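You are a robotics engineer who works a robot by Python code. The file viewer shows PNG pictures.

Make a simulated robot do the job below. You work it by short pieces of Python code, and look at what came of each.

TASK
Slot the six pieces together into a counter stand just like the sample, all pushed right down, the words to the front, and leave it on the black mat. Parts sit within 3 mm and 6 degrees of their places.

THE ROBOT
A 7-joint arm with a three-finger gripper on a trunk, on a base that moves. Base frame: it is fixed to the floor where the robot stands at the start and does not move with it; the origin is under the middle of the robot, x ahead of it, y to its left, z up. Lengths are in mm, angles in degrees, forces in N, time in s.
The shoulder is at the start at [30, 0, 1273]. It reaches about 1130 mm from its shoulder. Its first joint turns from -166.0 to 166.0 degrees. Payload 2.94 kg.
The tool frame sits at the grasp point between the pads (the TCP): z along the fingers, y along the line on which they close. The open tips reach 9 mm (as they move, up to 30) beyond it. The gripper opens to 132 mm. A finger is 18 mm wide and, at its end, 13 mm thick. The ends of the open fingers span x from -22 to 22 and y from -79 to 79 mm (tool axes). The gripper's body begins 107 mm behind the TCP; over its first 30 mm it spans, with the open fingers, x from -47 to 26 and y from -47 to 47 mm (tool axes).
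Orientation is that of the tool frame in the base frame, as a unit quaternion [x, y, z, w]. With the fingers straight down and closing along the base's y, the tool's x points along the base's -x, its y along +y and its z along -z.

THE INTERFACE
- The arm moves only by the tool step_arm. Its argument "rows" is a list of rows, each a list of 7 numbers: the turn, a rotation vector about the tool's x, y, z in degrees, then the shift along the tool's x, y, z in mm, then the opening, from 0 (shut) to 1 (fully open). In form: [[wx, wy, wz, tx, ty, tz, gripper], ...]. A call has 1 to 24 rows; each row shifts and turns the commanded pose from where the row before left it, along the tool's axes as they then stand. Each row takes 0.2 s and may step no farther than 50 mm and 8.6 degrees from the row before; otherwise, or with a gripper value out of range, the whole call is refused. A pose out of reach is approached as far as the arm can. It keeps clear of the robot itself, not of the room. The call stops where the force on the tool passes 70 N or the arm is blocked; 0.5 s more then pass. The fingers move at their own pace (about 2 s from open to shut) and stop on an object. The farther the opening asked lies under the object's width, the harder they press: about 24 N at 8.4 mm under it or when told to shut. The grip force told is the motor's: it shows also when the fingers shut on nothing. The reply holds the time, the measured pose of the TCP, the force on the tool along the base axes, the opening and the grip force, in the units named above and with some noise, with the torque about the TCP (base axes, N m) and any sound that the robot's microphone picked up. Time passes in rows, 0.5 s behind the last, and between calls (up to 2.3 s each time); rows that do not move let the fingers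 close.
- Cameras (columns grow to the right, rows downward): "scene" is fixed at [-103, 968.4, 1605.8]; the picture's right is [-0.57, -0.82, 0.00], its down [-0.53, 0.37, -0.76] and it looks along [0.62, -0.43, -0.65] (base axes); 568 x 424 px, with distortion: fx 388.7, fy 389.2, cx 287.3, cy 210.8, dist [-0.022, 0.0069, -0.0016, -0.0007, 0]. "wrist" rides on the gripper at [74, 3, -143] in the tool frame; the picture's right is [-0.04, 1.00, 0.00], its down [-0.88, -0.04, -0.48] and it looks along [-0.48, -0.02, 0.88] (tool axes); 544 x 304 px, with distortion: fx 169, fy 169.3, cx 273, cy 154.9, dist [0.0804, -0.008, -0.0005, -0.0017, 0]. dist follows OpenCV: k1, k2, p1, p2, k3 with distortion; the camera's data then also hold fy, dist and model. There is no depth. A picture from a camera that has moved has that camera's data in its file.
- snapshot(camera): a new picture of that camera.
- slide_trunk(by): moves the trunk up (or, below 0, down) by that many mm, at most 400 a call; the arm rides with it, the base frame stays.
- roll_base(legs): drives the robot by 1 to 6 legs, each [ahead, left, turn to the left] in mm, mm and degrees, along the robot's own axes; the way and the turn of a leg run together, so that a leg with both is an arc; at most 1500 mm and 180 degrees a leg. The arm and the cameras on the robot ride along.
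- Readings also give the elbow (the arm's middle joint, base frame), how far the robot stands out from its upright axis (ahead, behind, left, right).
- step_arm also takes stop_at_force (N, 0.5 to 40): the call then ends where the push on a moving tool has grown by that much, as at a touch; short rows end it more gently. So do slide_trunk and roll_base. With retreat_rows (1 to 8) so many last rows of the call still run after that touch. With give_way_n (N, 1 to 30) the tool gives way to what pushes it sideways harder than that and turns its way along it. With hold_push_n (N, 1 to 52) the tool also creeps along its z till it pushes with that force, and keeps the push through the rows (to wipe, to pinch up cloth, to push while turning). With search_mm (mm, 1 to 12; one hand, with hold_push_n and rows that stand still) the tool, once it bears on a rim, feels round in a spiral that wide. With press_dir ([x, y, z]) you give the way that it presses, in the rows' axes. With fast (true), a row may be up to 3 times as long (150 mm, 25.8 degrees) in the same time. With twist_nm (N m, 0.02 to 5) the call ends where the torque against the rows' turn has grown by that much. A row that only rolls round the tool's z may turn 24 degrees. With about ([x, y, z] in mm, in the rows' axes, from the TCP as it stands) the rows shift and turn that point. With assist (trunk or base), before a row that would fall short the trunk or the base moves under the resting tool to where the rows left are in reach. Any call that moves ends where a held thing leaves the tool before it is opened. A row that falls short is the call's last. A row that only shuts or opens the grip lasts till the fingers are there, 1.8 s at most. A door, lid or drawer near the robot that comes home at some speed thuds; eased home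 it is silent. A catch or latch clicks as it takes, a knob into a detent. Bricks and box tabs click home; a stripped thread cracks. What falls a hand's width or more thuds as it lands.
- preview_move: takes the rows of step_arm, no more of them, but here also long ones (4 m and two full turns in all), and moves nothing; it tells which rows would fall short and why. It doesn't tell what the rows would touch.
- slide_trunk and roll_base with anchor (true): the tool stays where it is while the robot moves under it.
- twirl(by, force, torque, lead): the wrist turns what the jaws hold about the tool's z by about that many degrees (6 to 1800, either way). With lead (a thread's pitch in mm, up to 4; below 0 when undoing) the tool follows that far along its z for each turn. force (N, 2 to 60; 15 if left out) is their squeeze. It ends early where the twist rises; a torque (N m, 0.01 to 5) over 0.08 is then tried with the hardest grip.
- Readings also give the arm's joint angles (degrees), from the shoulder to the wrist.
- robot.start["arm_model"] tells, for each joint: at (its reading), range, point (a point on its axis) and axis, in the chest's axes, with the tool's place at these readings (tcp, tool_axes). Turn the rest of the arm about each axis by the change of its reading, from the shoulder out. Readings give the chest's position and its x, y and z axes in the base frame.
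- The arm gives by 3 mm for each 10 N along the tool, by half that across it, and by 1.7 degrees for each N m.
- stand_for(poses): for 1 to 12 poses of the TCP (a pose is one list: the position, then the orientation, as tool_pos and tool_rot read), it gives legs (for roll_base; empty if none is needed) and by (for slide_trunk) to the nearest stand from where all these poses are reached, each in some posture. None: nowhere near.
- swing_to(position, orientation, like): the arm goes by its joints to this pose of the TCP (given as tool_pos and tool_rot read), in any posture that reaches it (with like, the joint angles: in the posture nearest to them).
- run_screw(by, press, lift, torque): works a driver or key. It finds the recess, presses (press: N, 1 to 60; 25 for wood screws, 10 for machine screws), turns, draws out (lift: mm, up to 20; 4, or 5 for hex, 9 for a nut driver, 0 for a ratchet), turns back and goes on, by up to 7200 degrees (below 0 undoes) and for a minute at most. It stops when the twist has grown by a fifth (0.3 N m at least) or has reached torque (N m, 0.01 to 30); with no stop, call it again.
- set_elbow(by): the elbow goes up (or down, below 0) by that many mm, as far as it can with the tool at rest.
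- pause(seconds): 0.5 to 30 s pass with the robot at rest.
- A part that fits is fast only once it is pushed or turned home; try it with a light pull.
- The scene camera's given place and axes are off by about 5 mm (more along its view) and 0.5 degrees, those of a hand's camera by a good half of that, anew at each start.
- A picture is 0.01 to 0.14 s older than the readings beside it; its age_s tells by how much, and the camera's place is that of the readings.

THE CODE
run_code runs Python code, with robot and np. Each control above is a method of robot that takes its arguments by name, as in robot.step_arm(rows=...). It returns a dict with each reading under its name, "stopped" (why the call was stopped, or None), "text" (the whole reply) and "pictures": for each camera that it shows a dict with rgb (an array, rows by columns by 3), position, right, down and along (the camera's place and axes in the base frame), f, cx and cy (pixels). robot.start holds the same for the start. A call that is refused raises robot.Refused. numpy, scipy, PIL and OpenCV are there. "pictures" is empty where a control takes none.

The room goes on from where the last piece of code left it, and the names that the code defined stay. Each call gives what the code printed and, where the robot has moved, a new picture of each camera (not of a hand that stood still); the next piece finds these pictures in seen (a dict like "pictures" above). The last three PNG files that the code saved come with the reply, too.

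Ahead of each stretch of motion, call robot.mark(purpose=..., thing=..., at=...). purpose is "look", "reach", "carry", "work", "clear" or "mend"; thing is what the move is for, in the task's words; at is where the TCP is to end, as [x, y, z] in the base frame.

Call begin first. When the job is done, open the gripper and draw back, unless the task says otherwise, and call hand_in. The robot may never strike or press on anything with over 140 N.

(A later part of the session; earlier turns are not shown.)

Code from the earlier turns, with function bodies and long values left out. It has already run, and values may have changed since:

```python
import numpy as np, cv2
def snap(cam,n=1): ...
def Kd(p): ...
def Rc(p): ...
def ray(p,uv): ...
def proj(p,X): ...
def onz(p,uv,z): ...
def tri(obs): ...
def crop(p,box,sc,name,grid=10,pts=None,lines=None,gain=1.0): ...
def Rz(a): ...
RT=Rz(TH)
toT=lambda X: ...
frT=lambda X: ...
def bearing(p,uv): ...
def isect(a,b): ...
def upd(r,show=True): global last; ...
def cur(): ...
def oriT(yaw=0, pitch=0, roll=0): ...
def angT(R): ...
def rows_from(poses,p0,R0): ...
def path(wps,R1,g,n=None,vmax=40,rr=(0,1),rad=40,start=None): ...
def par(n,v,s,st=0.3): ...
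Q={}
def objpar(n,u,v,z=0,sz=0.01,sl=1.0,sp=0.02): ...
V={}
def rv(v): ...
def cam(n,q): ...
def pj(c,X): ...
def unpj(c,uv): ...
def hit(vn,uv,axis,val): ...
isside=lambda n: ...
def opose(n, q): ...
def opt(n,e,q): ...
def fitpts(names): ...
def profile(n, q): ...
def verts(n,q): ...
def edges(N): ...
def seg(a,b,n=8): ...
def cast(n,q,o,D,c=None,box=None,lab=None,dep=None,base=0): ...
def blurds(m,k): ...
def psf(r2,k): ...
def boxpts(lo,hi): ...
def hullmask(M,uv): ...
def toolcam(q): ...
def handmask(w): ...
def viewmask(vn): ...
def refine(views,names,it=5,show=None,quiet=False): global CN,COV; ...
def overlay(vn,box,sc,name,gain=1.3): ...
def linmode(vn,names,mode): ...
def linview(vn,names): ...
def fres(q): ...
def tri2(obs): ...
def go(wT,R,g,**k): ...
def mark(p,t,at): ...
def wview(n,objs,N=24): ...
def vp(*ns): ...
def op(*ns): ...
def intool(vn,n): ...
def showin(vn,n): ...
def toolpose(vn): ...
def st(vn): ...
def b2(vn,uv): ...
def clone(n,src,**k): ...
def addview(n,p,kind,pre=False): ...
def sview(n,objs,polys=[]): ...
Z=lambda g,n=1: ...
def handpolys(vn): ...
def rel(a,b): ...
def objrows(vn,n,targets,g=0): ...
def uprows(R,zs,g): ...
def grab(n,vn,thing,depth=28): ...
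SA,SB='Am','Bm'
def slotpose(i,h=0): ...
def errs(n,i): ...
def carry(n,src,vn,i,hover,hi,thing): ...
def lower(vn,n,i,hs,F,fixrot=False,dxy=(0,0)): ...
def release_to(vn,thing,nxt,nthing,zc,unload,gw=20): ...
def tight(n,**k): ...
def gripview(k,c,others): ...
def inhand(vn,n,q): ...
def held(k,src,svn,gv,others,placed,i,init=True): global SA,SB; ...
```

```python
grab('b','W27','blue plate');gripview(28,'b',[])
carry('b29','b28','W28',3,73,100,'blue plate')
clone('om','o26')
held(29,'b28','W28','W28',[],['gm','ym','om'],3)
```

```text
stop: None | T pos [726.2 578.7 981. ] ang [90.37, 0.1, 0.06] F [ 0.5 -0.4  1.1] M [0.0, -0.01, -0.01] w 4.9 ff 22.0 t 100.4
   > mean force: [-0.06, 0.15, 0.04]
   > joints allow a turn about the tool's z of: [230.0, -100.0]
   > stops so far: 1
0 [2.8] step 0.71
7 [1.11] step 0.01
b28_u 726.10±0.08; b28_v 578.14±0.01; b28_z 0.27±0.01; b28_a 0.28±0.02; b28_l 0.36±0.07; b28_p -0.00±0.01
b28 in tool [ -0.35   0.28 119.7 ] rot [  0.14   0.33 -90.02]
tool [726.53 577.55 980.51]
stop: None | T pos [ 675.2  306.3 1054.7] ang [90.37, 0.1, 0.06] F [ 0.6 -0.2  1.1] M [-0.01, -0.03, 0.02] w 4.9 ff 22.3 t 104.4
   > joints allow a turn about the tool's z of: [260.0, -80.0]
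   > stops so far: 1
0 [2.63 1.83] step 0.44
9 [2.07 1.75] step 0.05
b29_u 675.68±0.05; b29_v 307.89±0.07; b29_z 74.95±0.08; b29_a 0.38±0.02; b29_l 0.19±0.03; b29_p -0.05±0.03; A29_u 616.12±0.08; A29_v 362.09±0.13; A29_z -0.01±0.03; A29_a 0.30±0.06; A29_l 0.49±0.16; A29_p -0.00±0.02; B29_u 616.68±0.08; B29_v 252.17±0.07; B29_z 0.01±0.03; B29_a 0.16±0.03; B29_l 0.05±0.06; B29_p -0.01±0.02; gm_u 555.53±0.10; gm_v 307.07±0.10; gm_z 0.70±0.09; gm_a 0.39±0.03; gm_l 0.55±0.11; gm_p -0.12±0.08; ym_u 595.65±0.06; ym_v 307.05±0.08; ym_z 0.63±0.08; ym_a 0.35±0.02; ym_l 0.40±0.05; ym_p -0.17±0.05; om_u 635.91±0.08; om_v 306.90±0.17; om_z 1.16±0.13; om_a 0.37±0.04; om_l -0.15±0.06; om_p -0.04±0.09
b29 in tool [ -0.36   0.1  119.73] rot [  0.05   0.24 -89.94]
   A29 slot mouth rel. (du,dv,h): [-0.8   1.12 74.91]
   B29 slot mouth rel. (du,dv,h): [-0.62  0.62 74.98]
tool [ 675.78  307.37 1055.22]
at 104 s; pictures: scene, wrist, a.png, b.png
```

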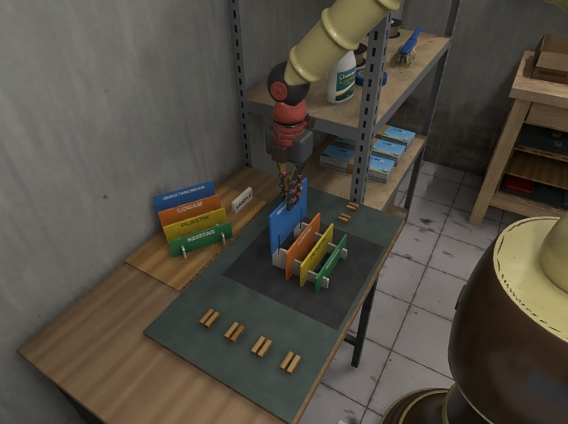

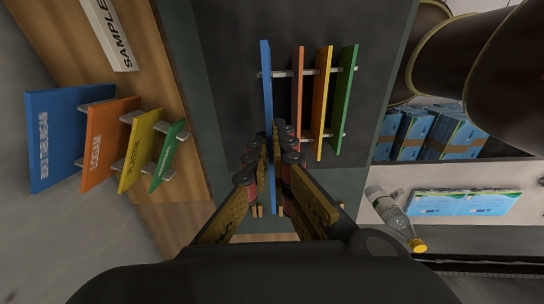

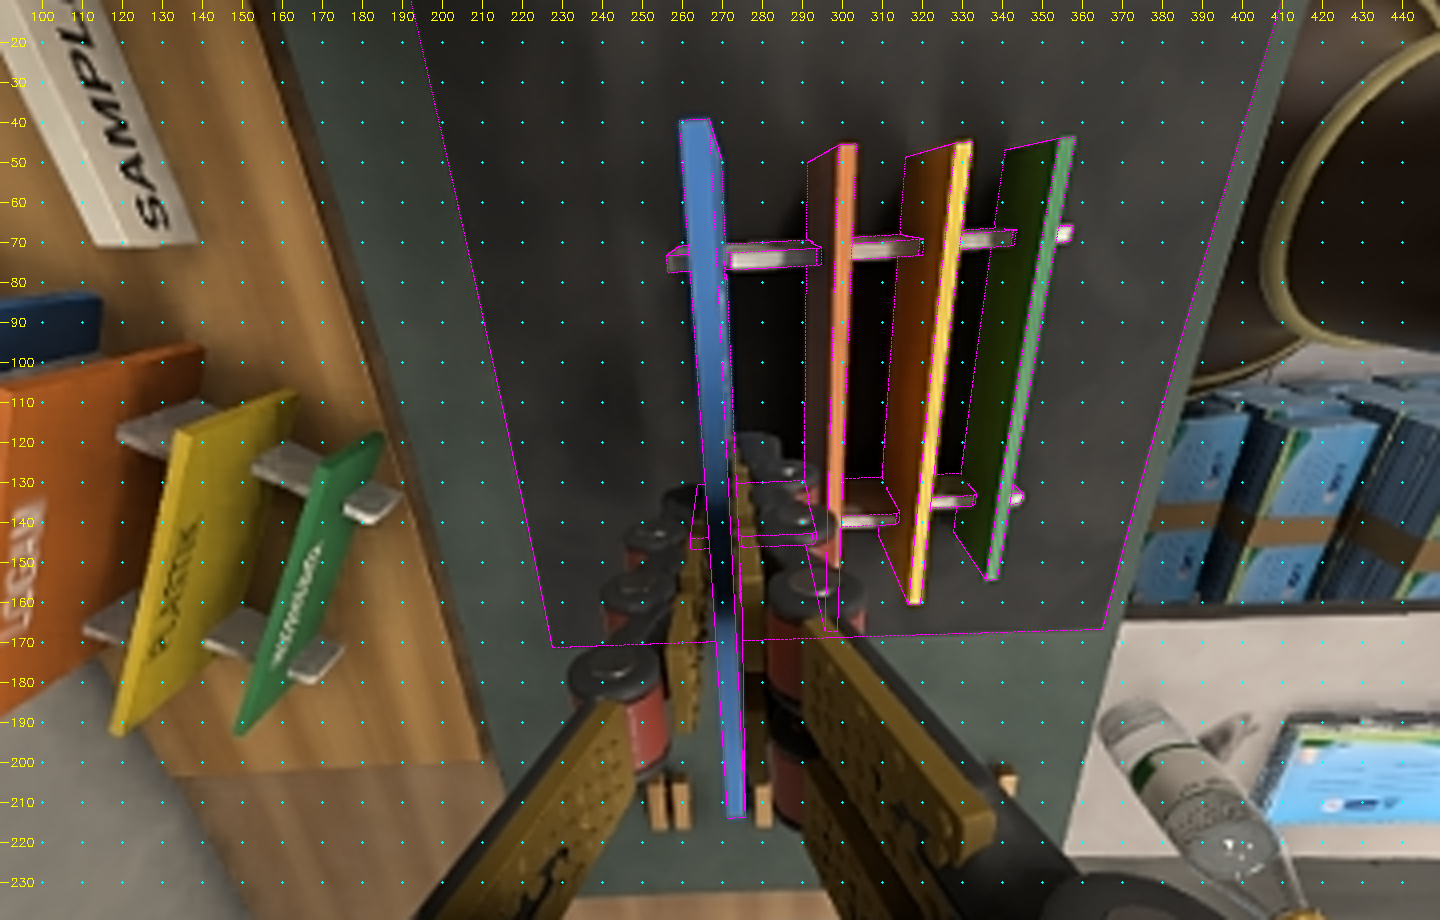

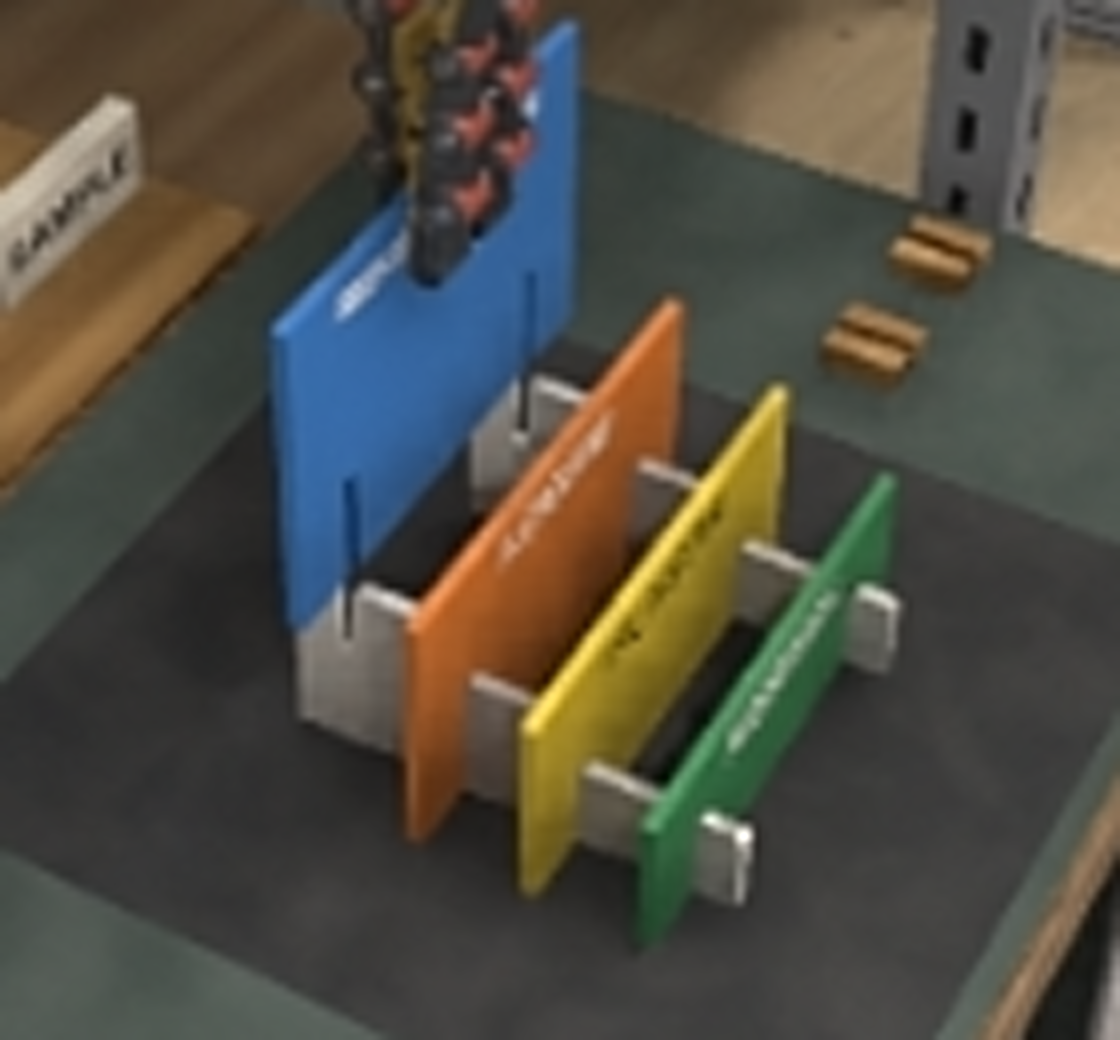

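```python
lower('W29','b29',3,[72,69,66.5,63,58,53,48,43.5,40.5,38,34,29,24,19,14,9,5,2,0.5,-1,-2,-3,-4],12,dxy=(-0.6,0.3))
held(30,'b29','W29','W28',[],['gm','ym','om'],3)
```

```text
stop: None | T pos [676.9 306.8 981.7] ang [90.37, 0.04, 0.16] F [-2.2  0.4 10.9] M [-0.01, 0.17, -0.02] w 4.9 ff 22.5 t 109.2
   > joints allow a turn about the tool's z of: [260.0, -80.0]
   > stops so far: 1
0 [5.13 2.09] step 0.53
9 [1.91 1.74] step 0.06
b30_u 675.74±0.06; b30_v 307.02±0.07; b30_z 0.69±0.07; b30_a 0.37±0.02; b30_l 0.70±0.03; b30_p -0.08±0.03; A30_u 616.23±0.09; A30_v 362.02±0.21; A30_z 0.01±0.03; A30_a 0.18±0.10; A30_l -0.06±0.24; A30_p 0.00±0.02; B30_u 616.77±0.07; B30_v 252.10±0.06; B30_z 0.01±0.03; B30_a 0.34±0.03; B30_l -0.12±0.05; B30_p -0.02±0.02; gm_u 555.90±0.09; gm_v 307.02±0.07; gm_z 0.77±0.08; gm_a 0.34±0.03; gm_l 0.94±0.09; gm_p -0.06±0.06; ym_u 595.72±0.05; ym_v 307.08±0.08; ym_z 0.81±0.08; ym_a 0.40±0.02; ym_l 0.99±0.04; ym_p -0.07±0.05; om_u 635.86±0.11; om_v 307.26±0.13; om_z 1.42±0.12; om_a 0.46±0.03; om_l 0.10±0.07; om_p 0.06±0.08
b30 in tool [ -0.35   0.73 119.7 ] rot [  0.37   0.56 -89.95]
   A30 slot mouth rel. (du,dv,h): [-0.84 -0.19  0.6 ]
   B30 slot mouth rel. (du,dv,h): [-0.68 -0.43  0.75]
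tool [676.7  306.59 980.92]
at 109 s; pictures: scene, wrist, a.png, b.png
```

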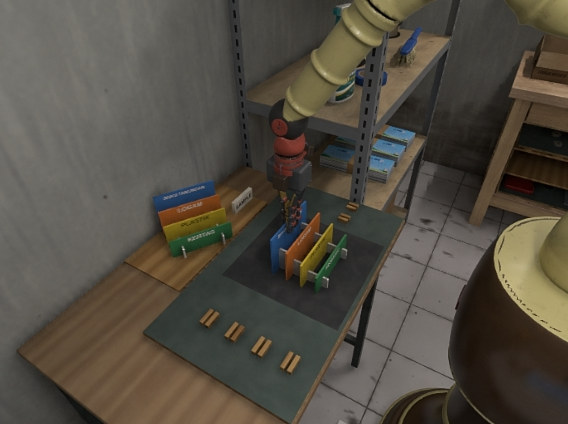

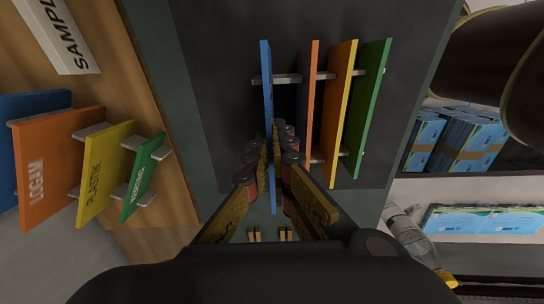

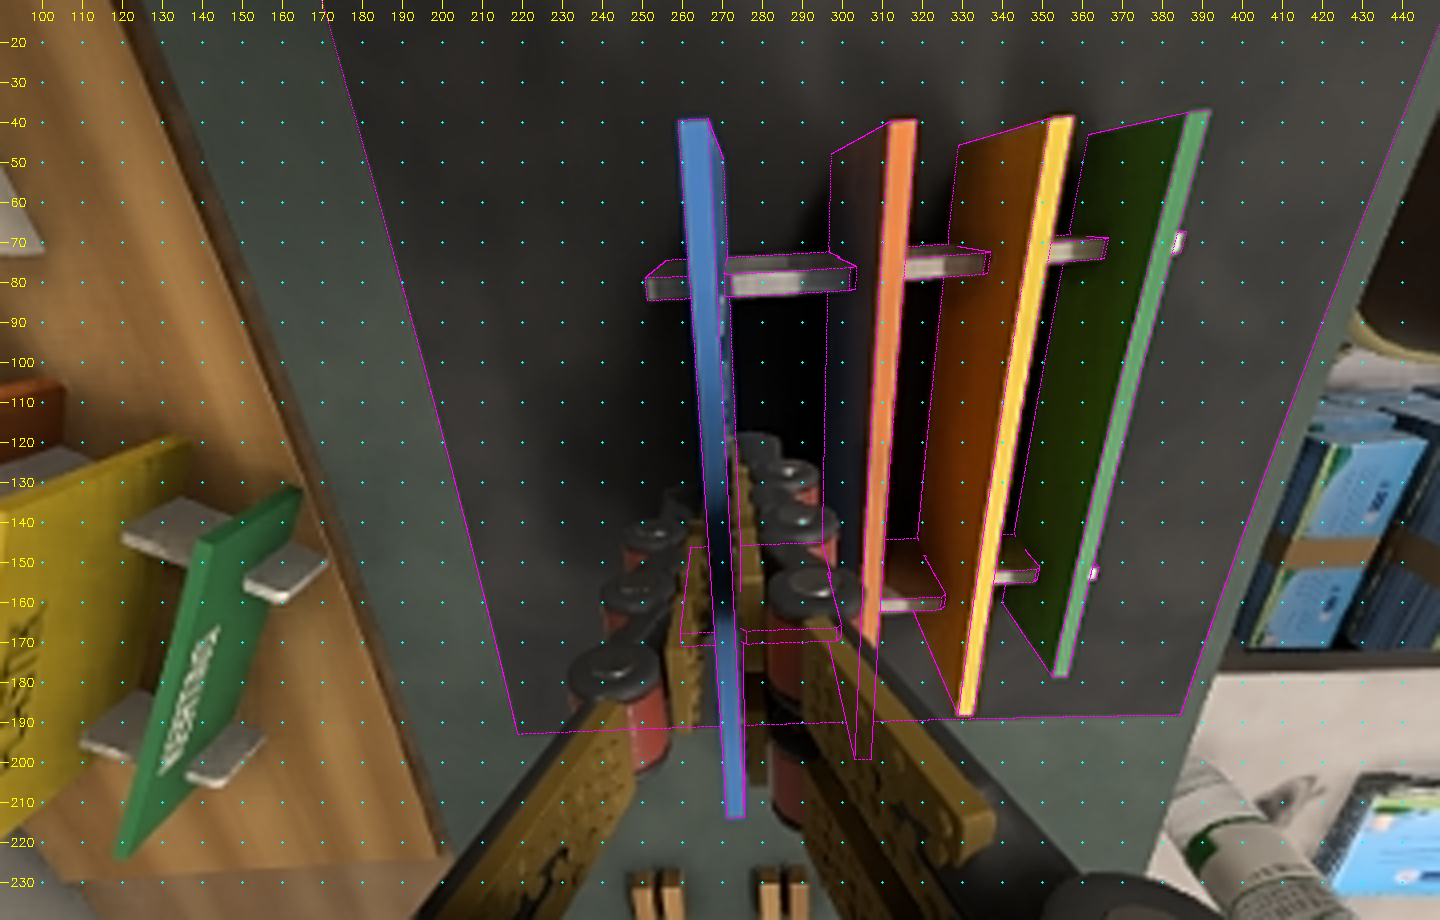

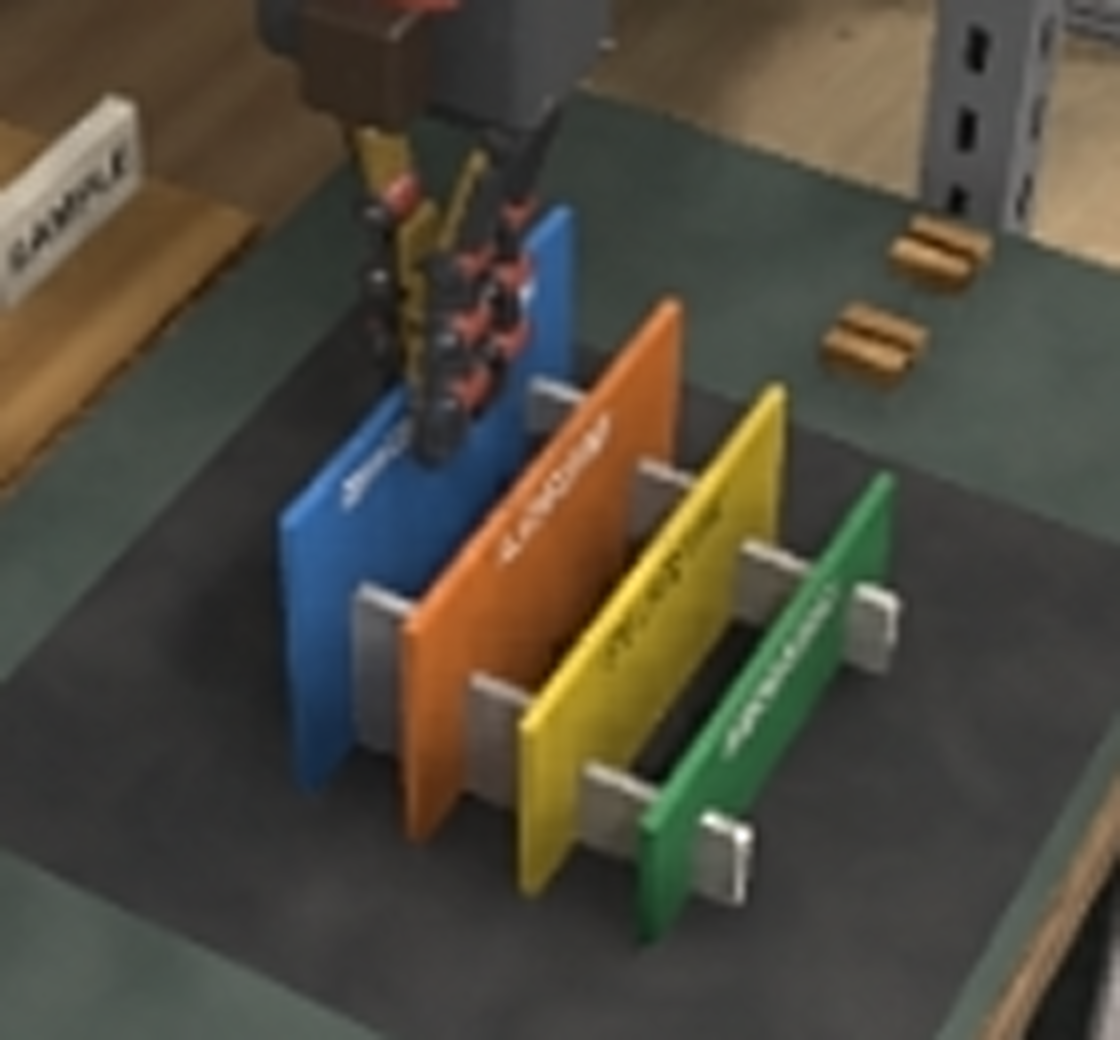

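```python
p,R=toolpose('W30');e=[530,307,1130]
mark('clear','counter stand',e)
upd(robot.step_arm(rows=uprows(R,(3.4,),0)+Z(20,2)+uprows(R,(8,17,22),20)))
go([[p[0]-5,307,1100],e],None,132,start=(frT(p+[0,0,47]),RT@R),n=11,rad=40)
for n,s_ in(('Af',SA),('Bf',SB),('gf','gm'),('yf','ym'),('of','om'),('bf','b30')): clone(n,s_)
F=['Af','Bf','gf','yf','of','bf']
W31=wview('W31',['m']+F);S31=sview('S31',['m']+F,handpolys('W31'))
refine(['W31','S31'],vp('W31')+op(*F),10,show=lambda n:n[0]!='W')
for n in F[1:]: print(n,*rel('Af',n))
crop(S31,(135,160,395,335),5,'a.png',gain=1.4,grid=0);crop(W31,(0,0,300,220),5,'b.png',gain=1.4,grid=0)
```

```text
stop: None | T pos [ 676.6  307.4 1026.3] ang [90.37, -0.06, 0.1] F [ 0.4 -0.6  0.6] M [-0.02, -0.0, -0.01] w 19.9 ff 0.0 t 111.3
   > joints allow a turn about the tool's z of: [260.0, -80.0]
   > stops so far: 1
stop: None | T pos [ 529.7  308.7 1127.5] ang [90.3, -0.0, 0.0] F [ 0.3 -0.3  0.4] M [-0.02, 0.03, 0.0] w 132.0 ff 0.1 t 114.0
   > joints allow a turn about the tool's z of: [250.0, -80.0]
   > stops so far: 1
0 [6.13 1.82] step 0.84
9 [2.25 1.7 ] step 0.04
Af_u 615.87±0.10; Af_v 362.05±0.18; Af_z -0.03±0.08; Af_a 0.10±0.08; Af_l -0.04±0.21; Af_p 0.21±0.08; Bf_u 616.57±0.10; Bf_v 252.09±0.14; Bf_z 0.08±0.09; Bf_a 0.38±0.06; Bf_l -0.02±0.16; Bf_p -0.23±0.08; gf_u 555.65±0.11; gf_v 306.91±0.17; gf_z 0.64±0.20; gf_a 0.37±0.04; gf_l 1.23±0.12; gf_p -0.11±0.15; yf_u 595.82±0.06; yf_v 307.11±0.10; yf_z 0.79±0.13; yf_a 0.47±0.03; yf_l 0.85±0.04; yf_p 0.06±0.08; of_u 635.97±0.08; of_v 307.14±0.11; of_z 1.47±0.16; of_a 0.41±0.03; of_l -0.00±0.05; of_p -0.01±0.08; bf_u 675.88±0.25; bf_v 306.95±0.15; bf_z 0.26±0.25; bf_a 0.36±0.05; bf_l 0.31±0.15; bf_p -0.15±0.09
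Bf [   0.51 -109.97    0.03] [ 0.02 -0.44  0.29]
gf [-60.32 -55.04   0.41] [-0.07  1.02  0.27]
yf [-20.15 -54.9    0.7 ] [0.1  0.63 0.37]
of [ 20.   -54.95   1.54] [ 0.03 -0.22  0.31]
bf [ 59.92 -55.2    0.47] [-0.11  0.1   0.26]
at 114 s; pictures: scene, wrist, a.png, b.png
```

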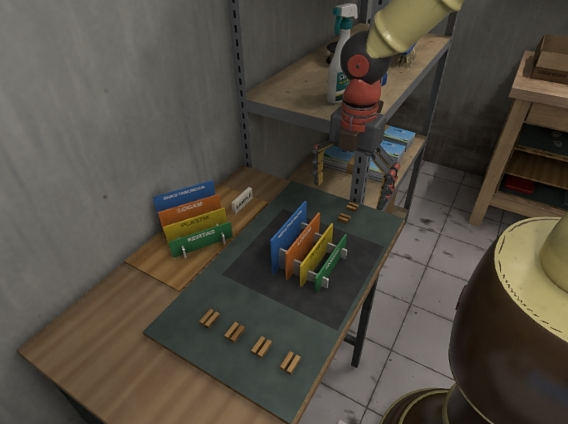

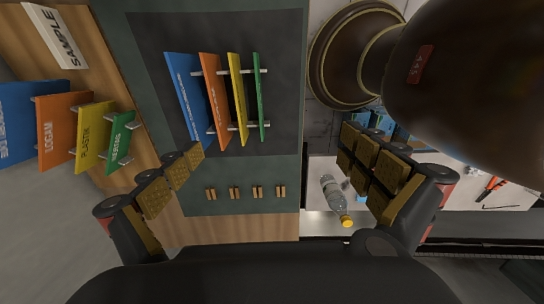

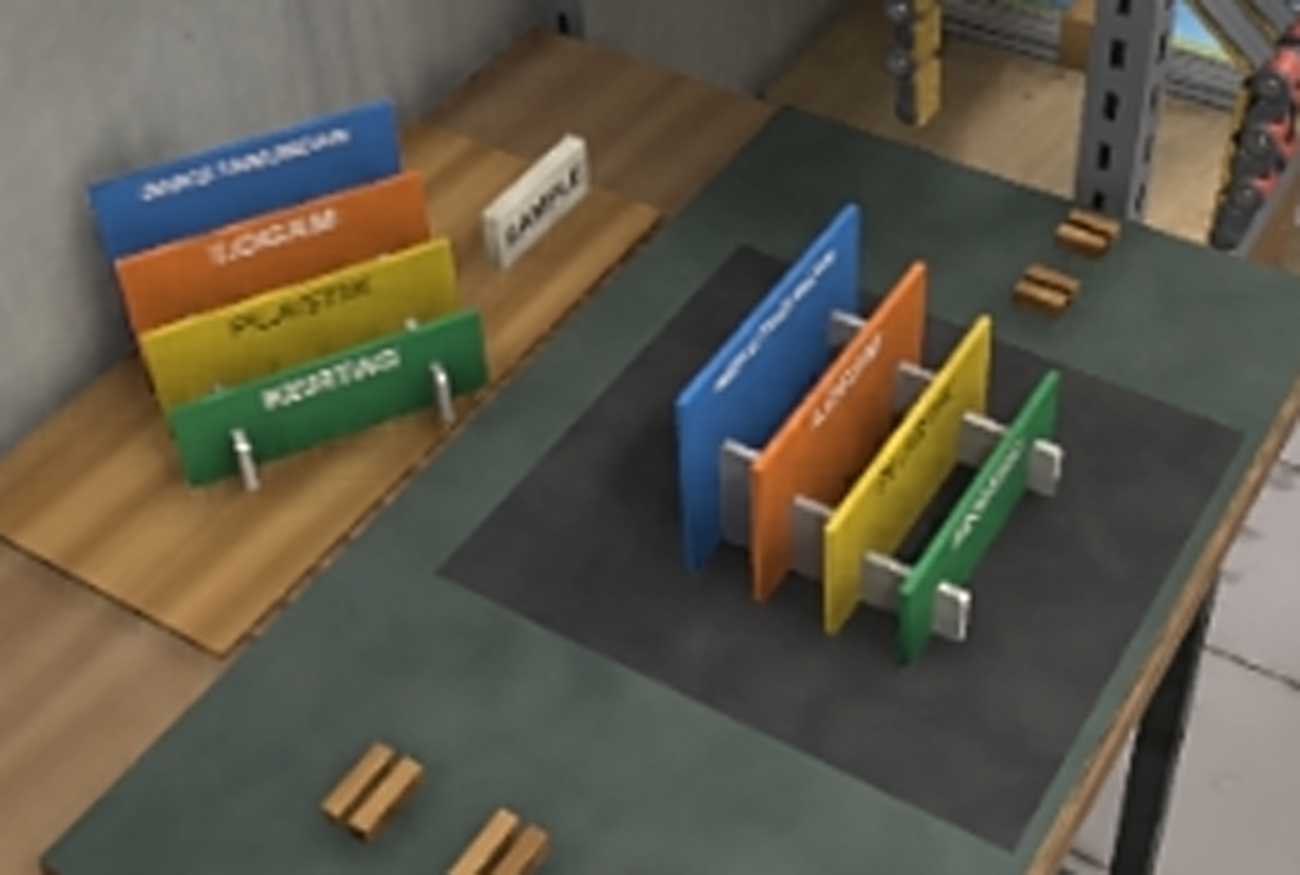

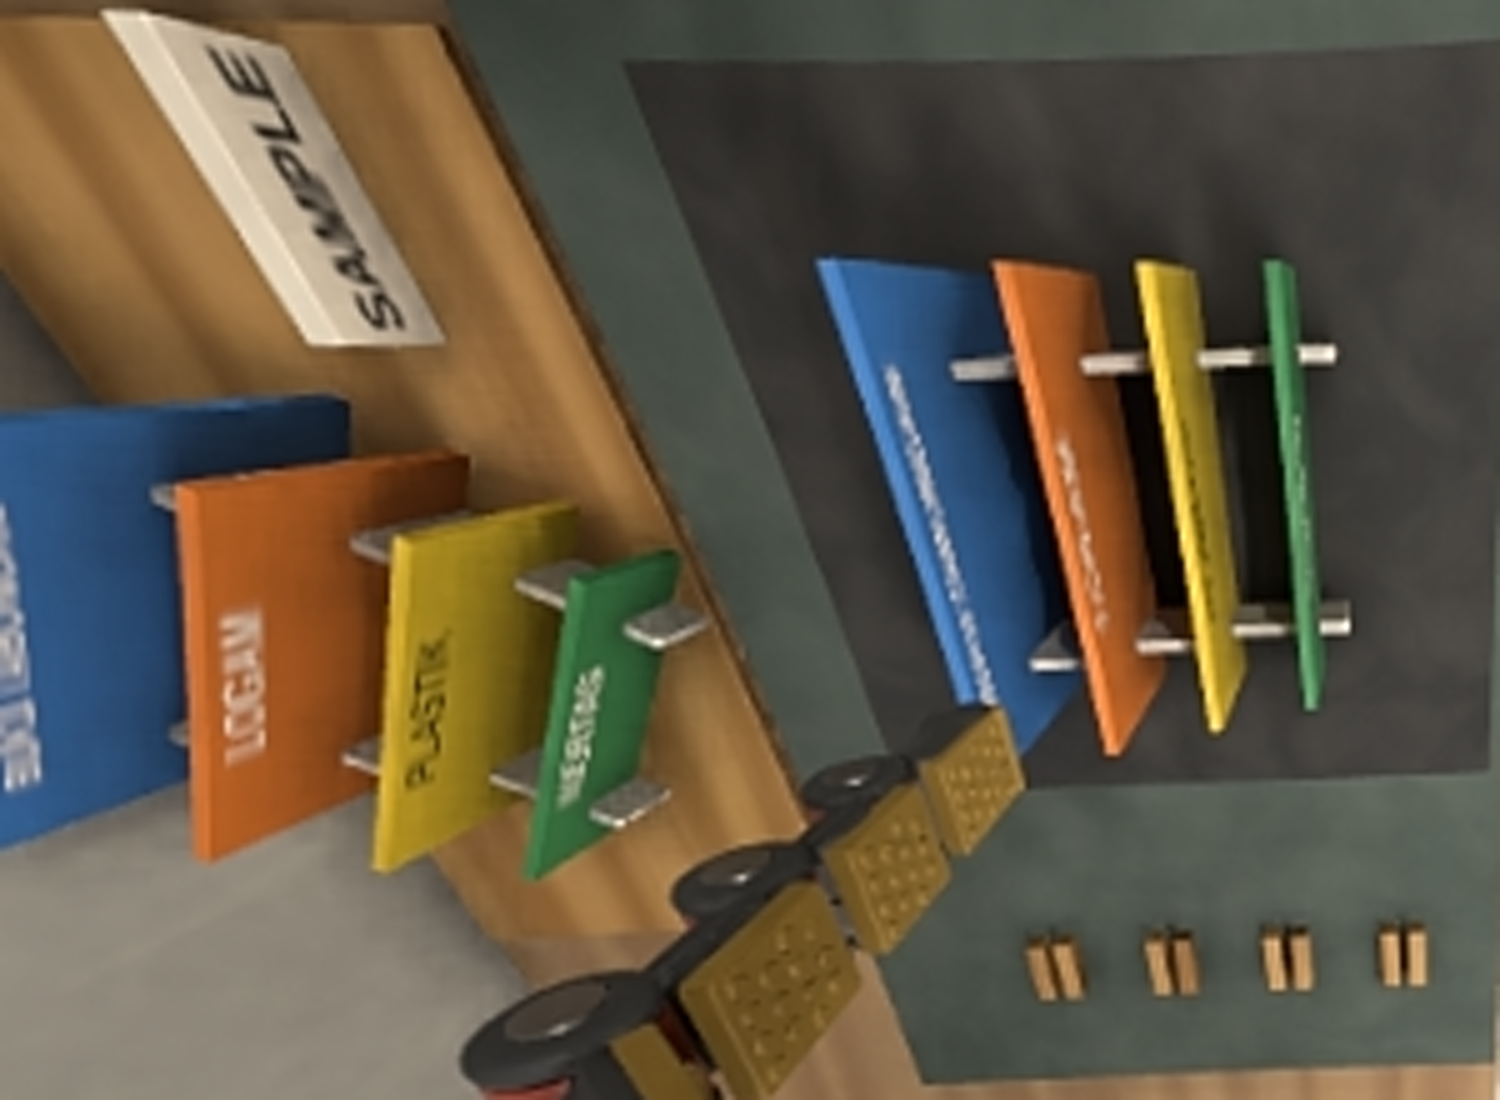

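```python
a=-31.6;Rs=Rz(np.radians(a));c=np.array([(849.7+939+951.2+1041.1)/4,(327.7+473.1+263.9+408.8)/4,0])
SM=[]
for n,(x,y) in dict(As=(0,55),Bs=(0,-55),gs=(-60,0),ys=(-20,0),os=(20,0),bs=(60,0)).items():
    o=c+Rs@[x,y,0];clone(n,'Af',u=o[0],v=o[1],z=-6,a=a,l=0,p=0);SM.append(n)
vs=['W31','S31','W29','W24']
for vn in vs: V[vn]['objs']=V[vn]['objs']+SM
refine(vs,op(*SM),10,quiet=True)
for n in SM[1:]:
    s_=rel('As',n);f_=rel('Af',n[0]+'f');print(n[0],'sample',*s_,'| built',*f_)
print({n:round(Q[n+'_z'],2) for n in SM+F})
```

```text
B sample [  -0.27 -110.21    0.56] [-0.33 -0.06 -0.17] | built [   0.51 -109.97    0.03] [ 0.02 -0.44  0.29]
g sample [-59.82 -54.85   0.09] [-0.37 -0.02 -0.19] | built [-60.32 -55.04   0.41] [-0.07  1.02  0.27]
y sample [-19.58 -54.82  -0.  ] [-0.32 -0.14 -0.14] | built [-20.15 -54.9    0.7 ] [0.1  0.63 0.37]
o sample [ 20.34 -54.84   0.21] [-0.27  0.1  -0.09] | built [ 20.   -54.95   1.54] [ 0.03 -0.22  0.31]
b sample [ 60.07 -55.21   0.51] [-0.27  0.09 -0.15] | built [ 59.92 -55.2    0.47] [-0.11  0.1   0.26]
{'As': np.float64(-5.17), 'Bs': np.float64(-5.33), 'gs': np.float64(-5.52), 'ys': np.float64(-5.56), 'os': np.float64(-5.3), 'bs': np.float64(-4.95), 'Af': np.float64(-0.03), 'Bf': np.float64(0.08), 'gf': np.float64(0.64), 'yf': np.float64(0.79), 'of': np.float64(1.47), 'bf': np.float64(0.26)}
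at 114 s; pictures: none, as the robot has not moved
```

Request:
hand_in()

```text
Handed in.
```

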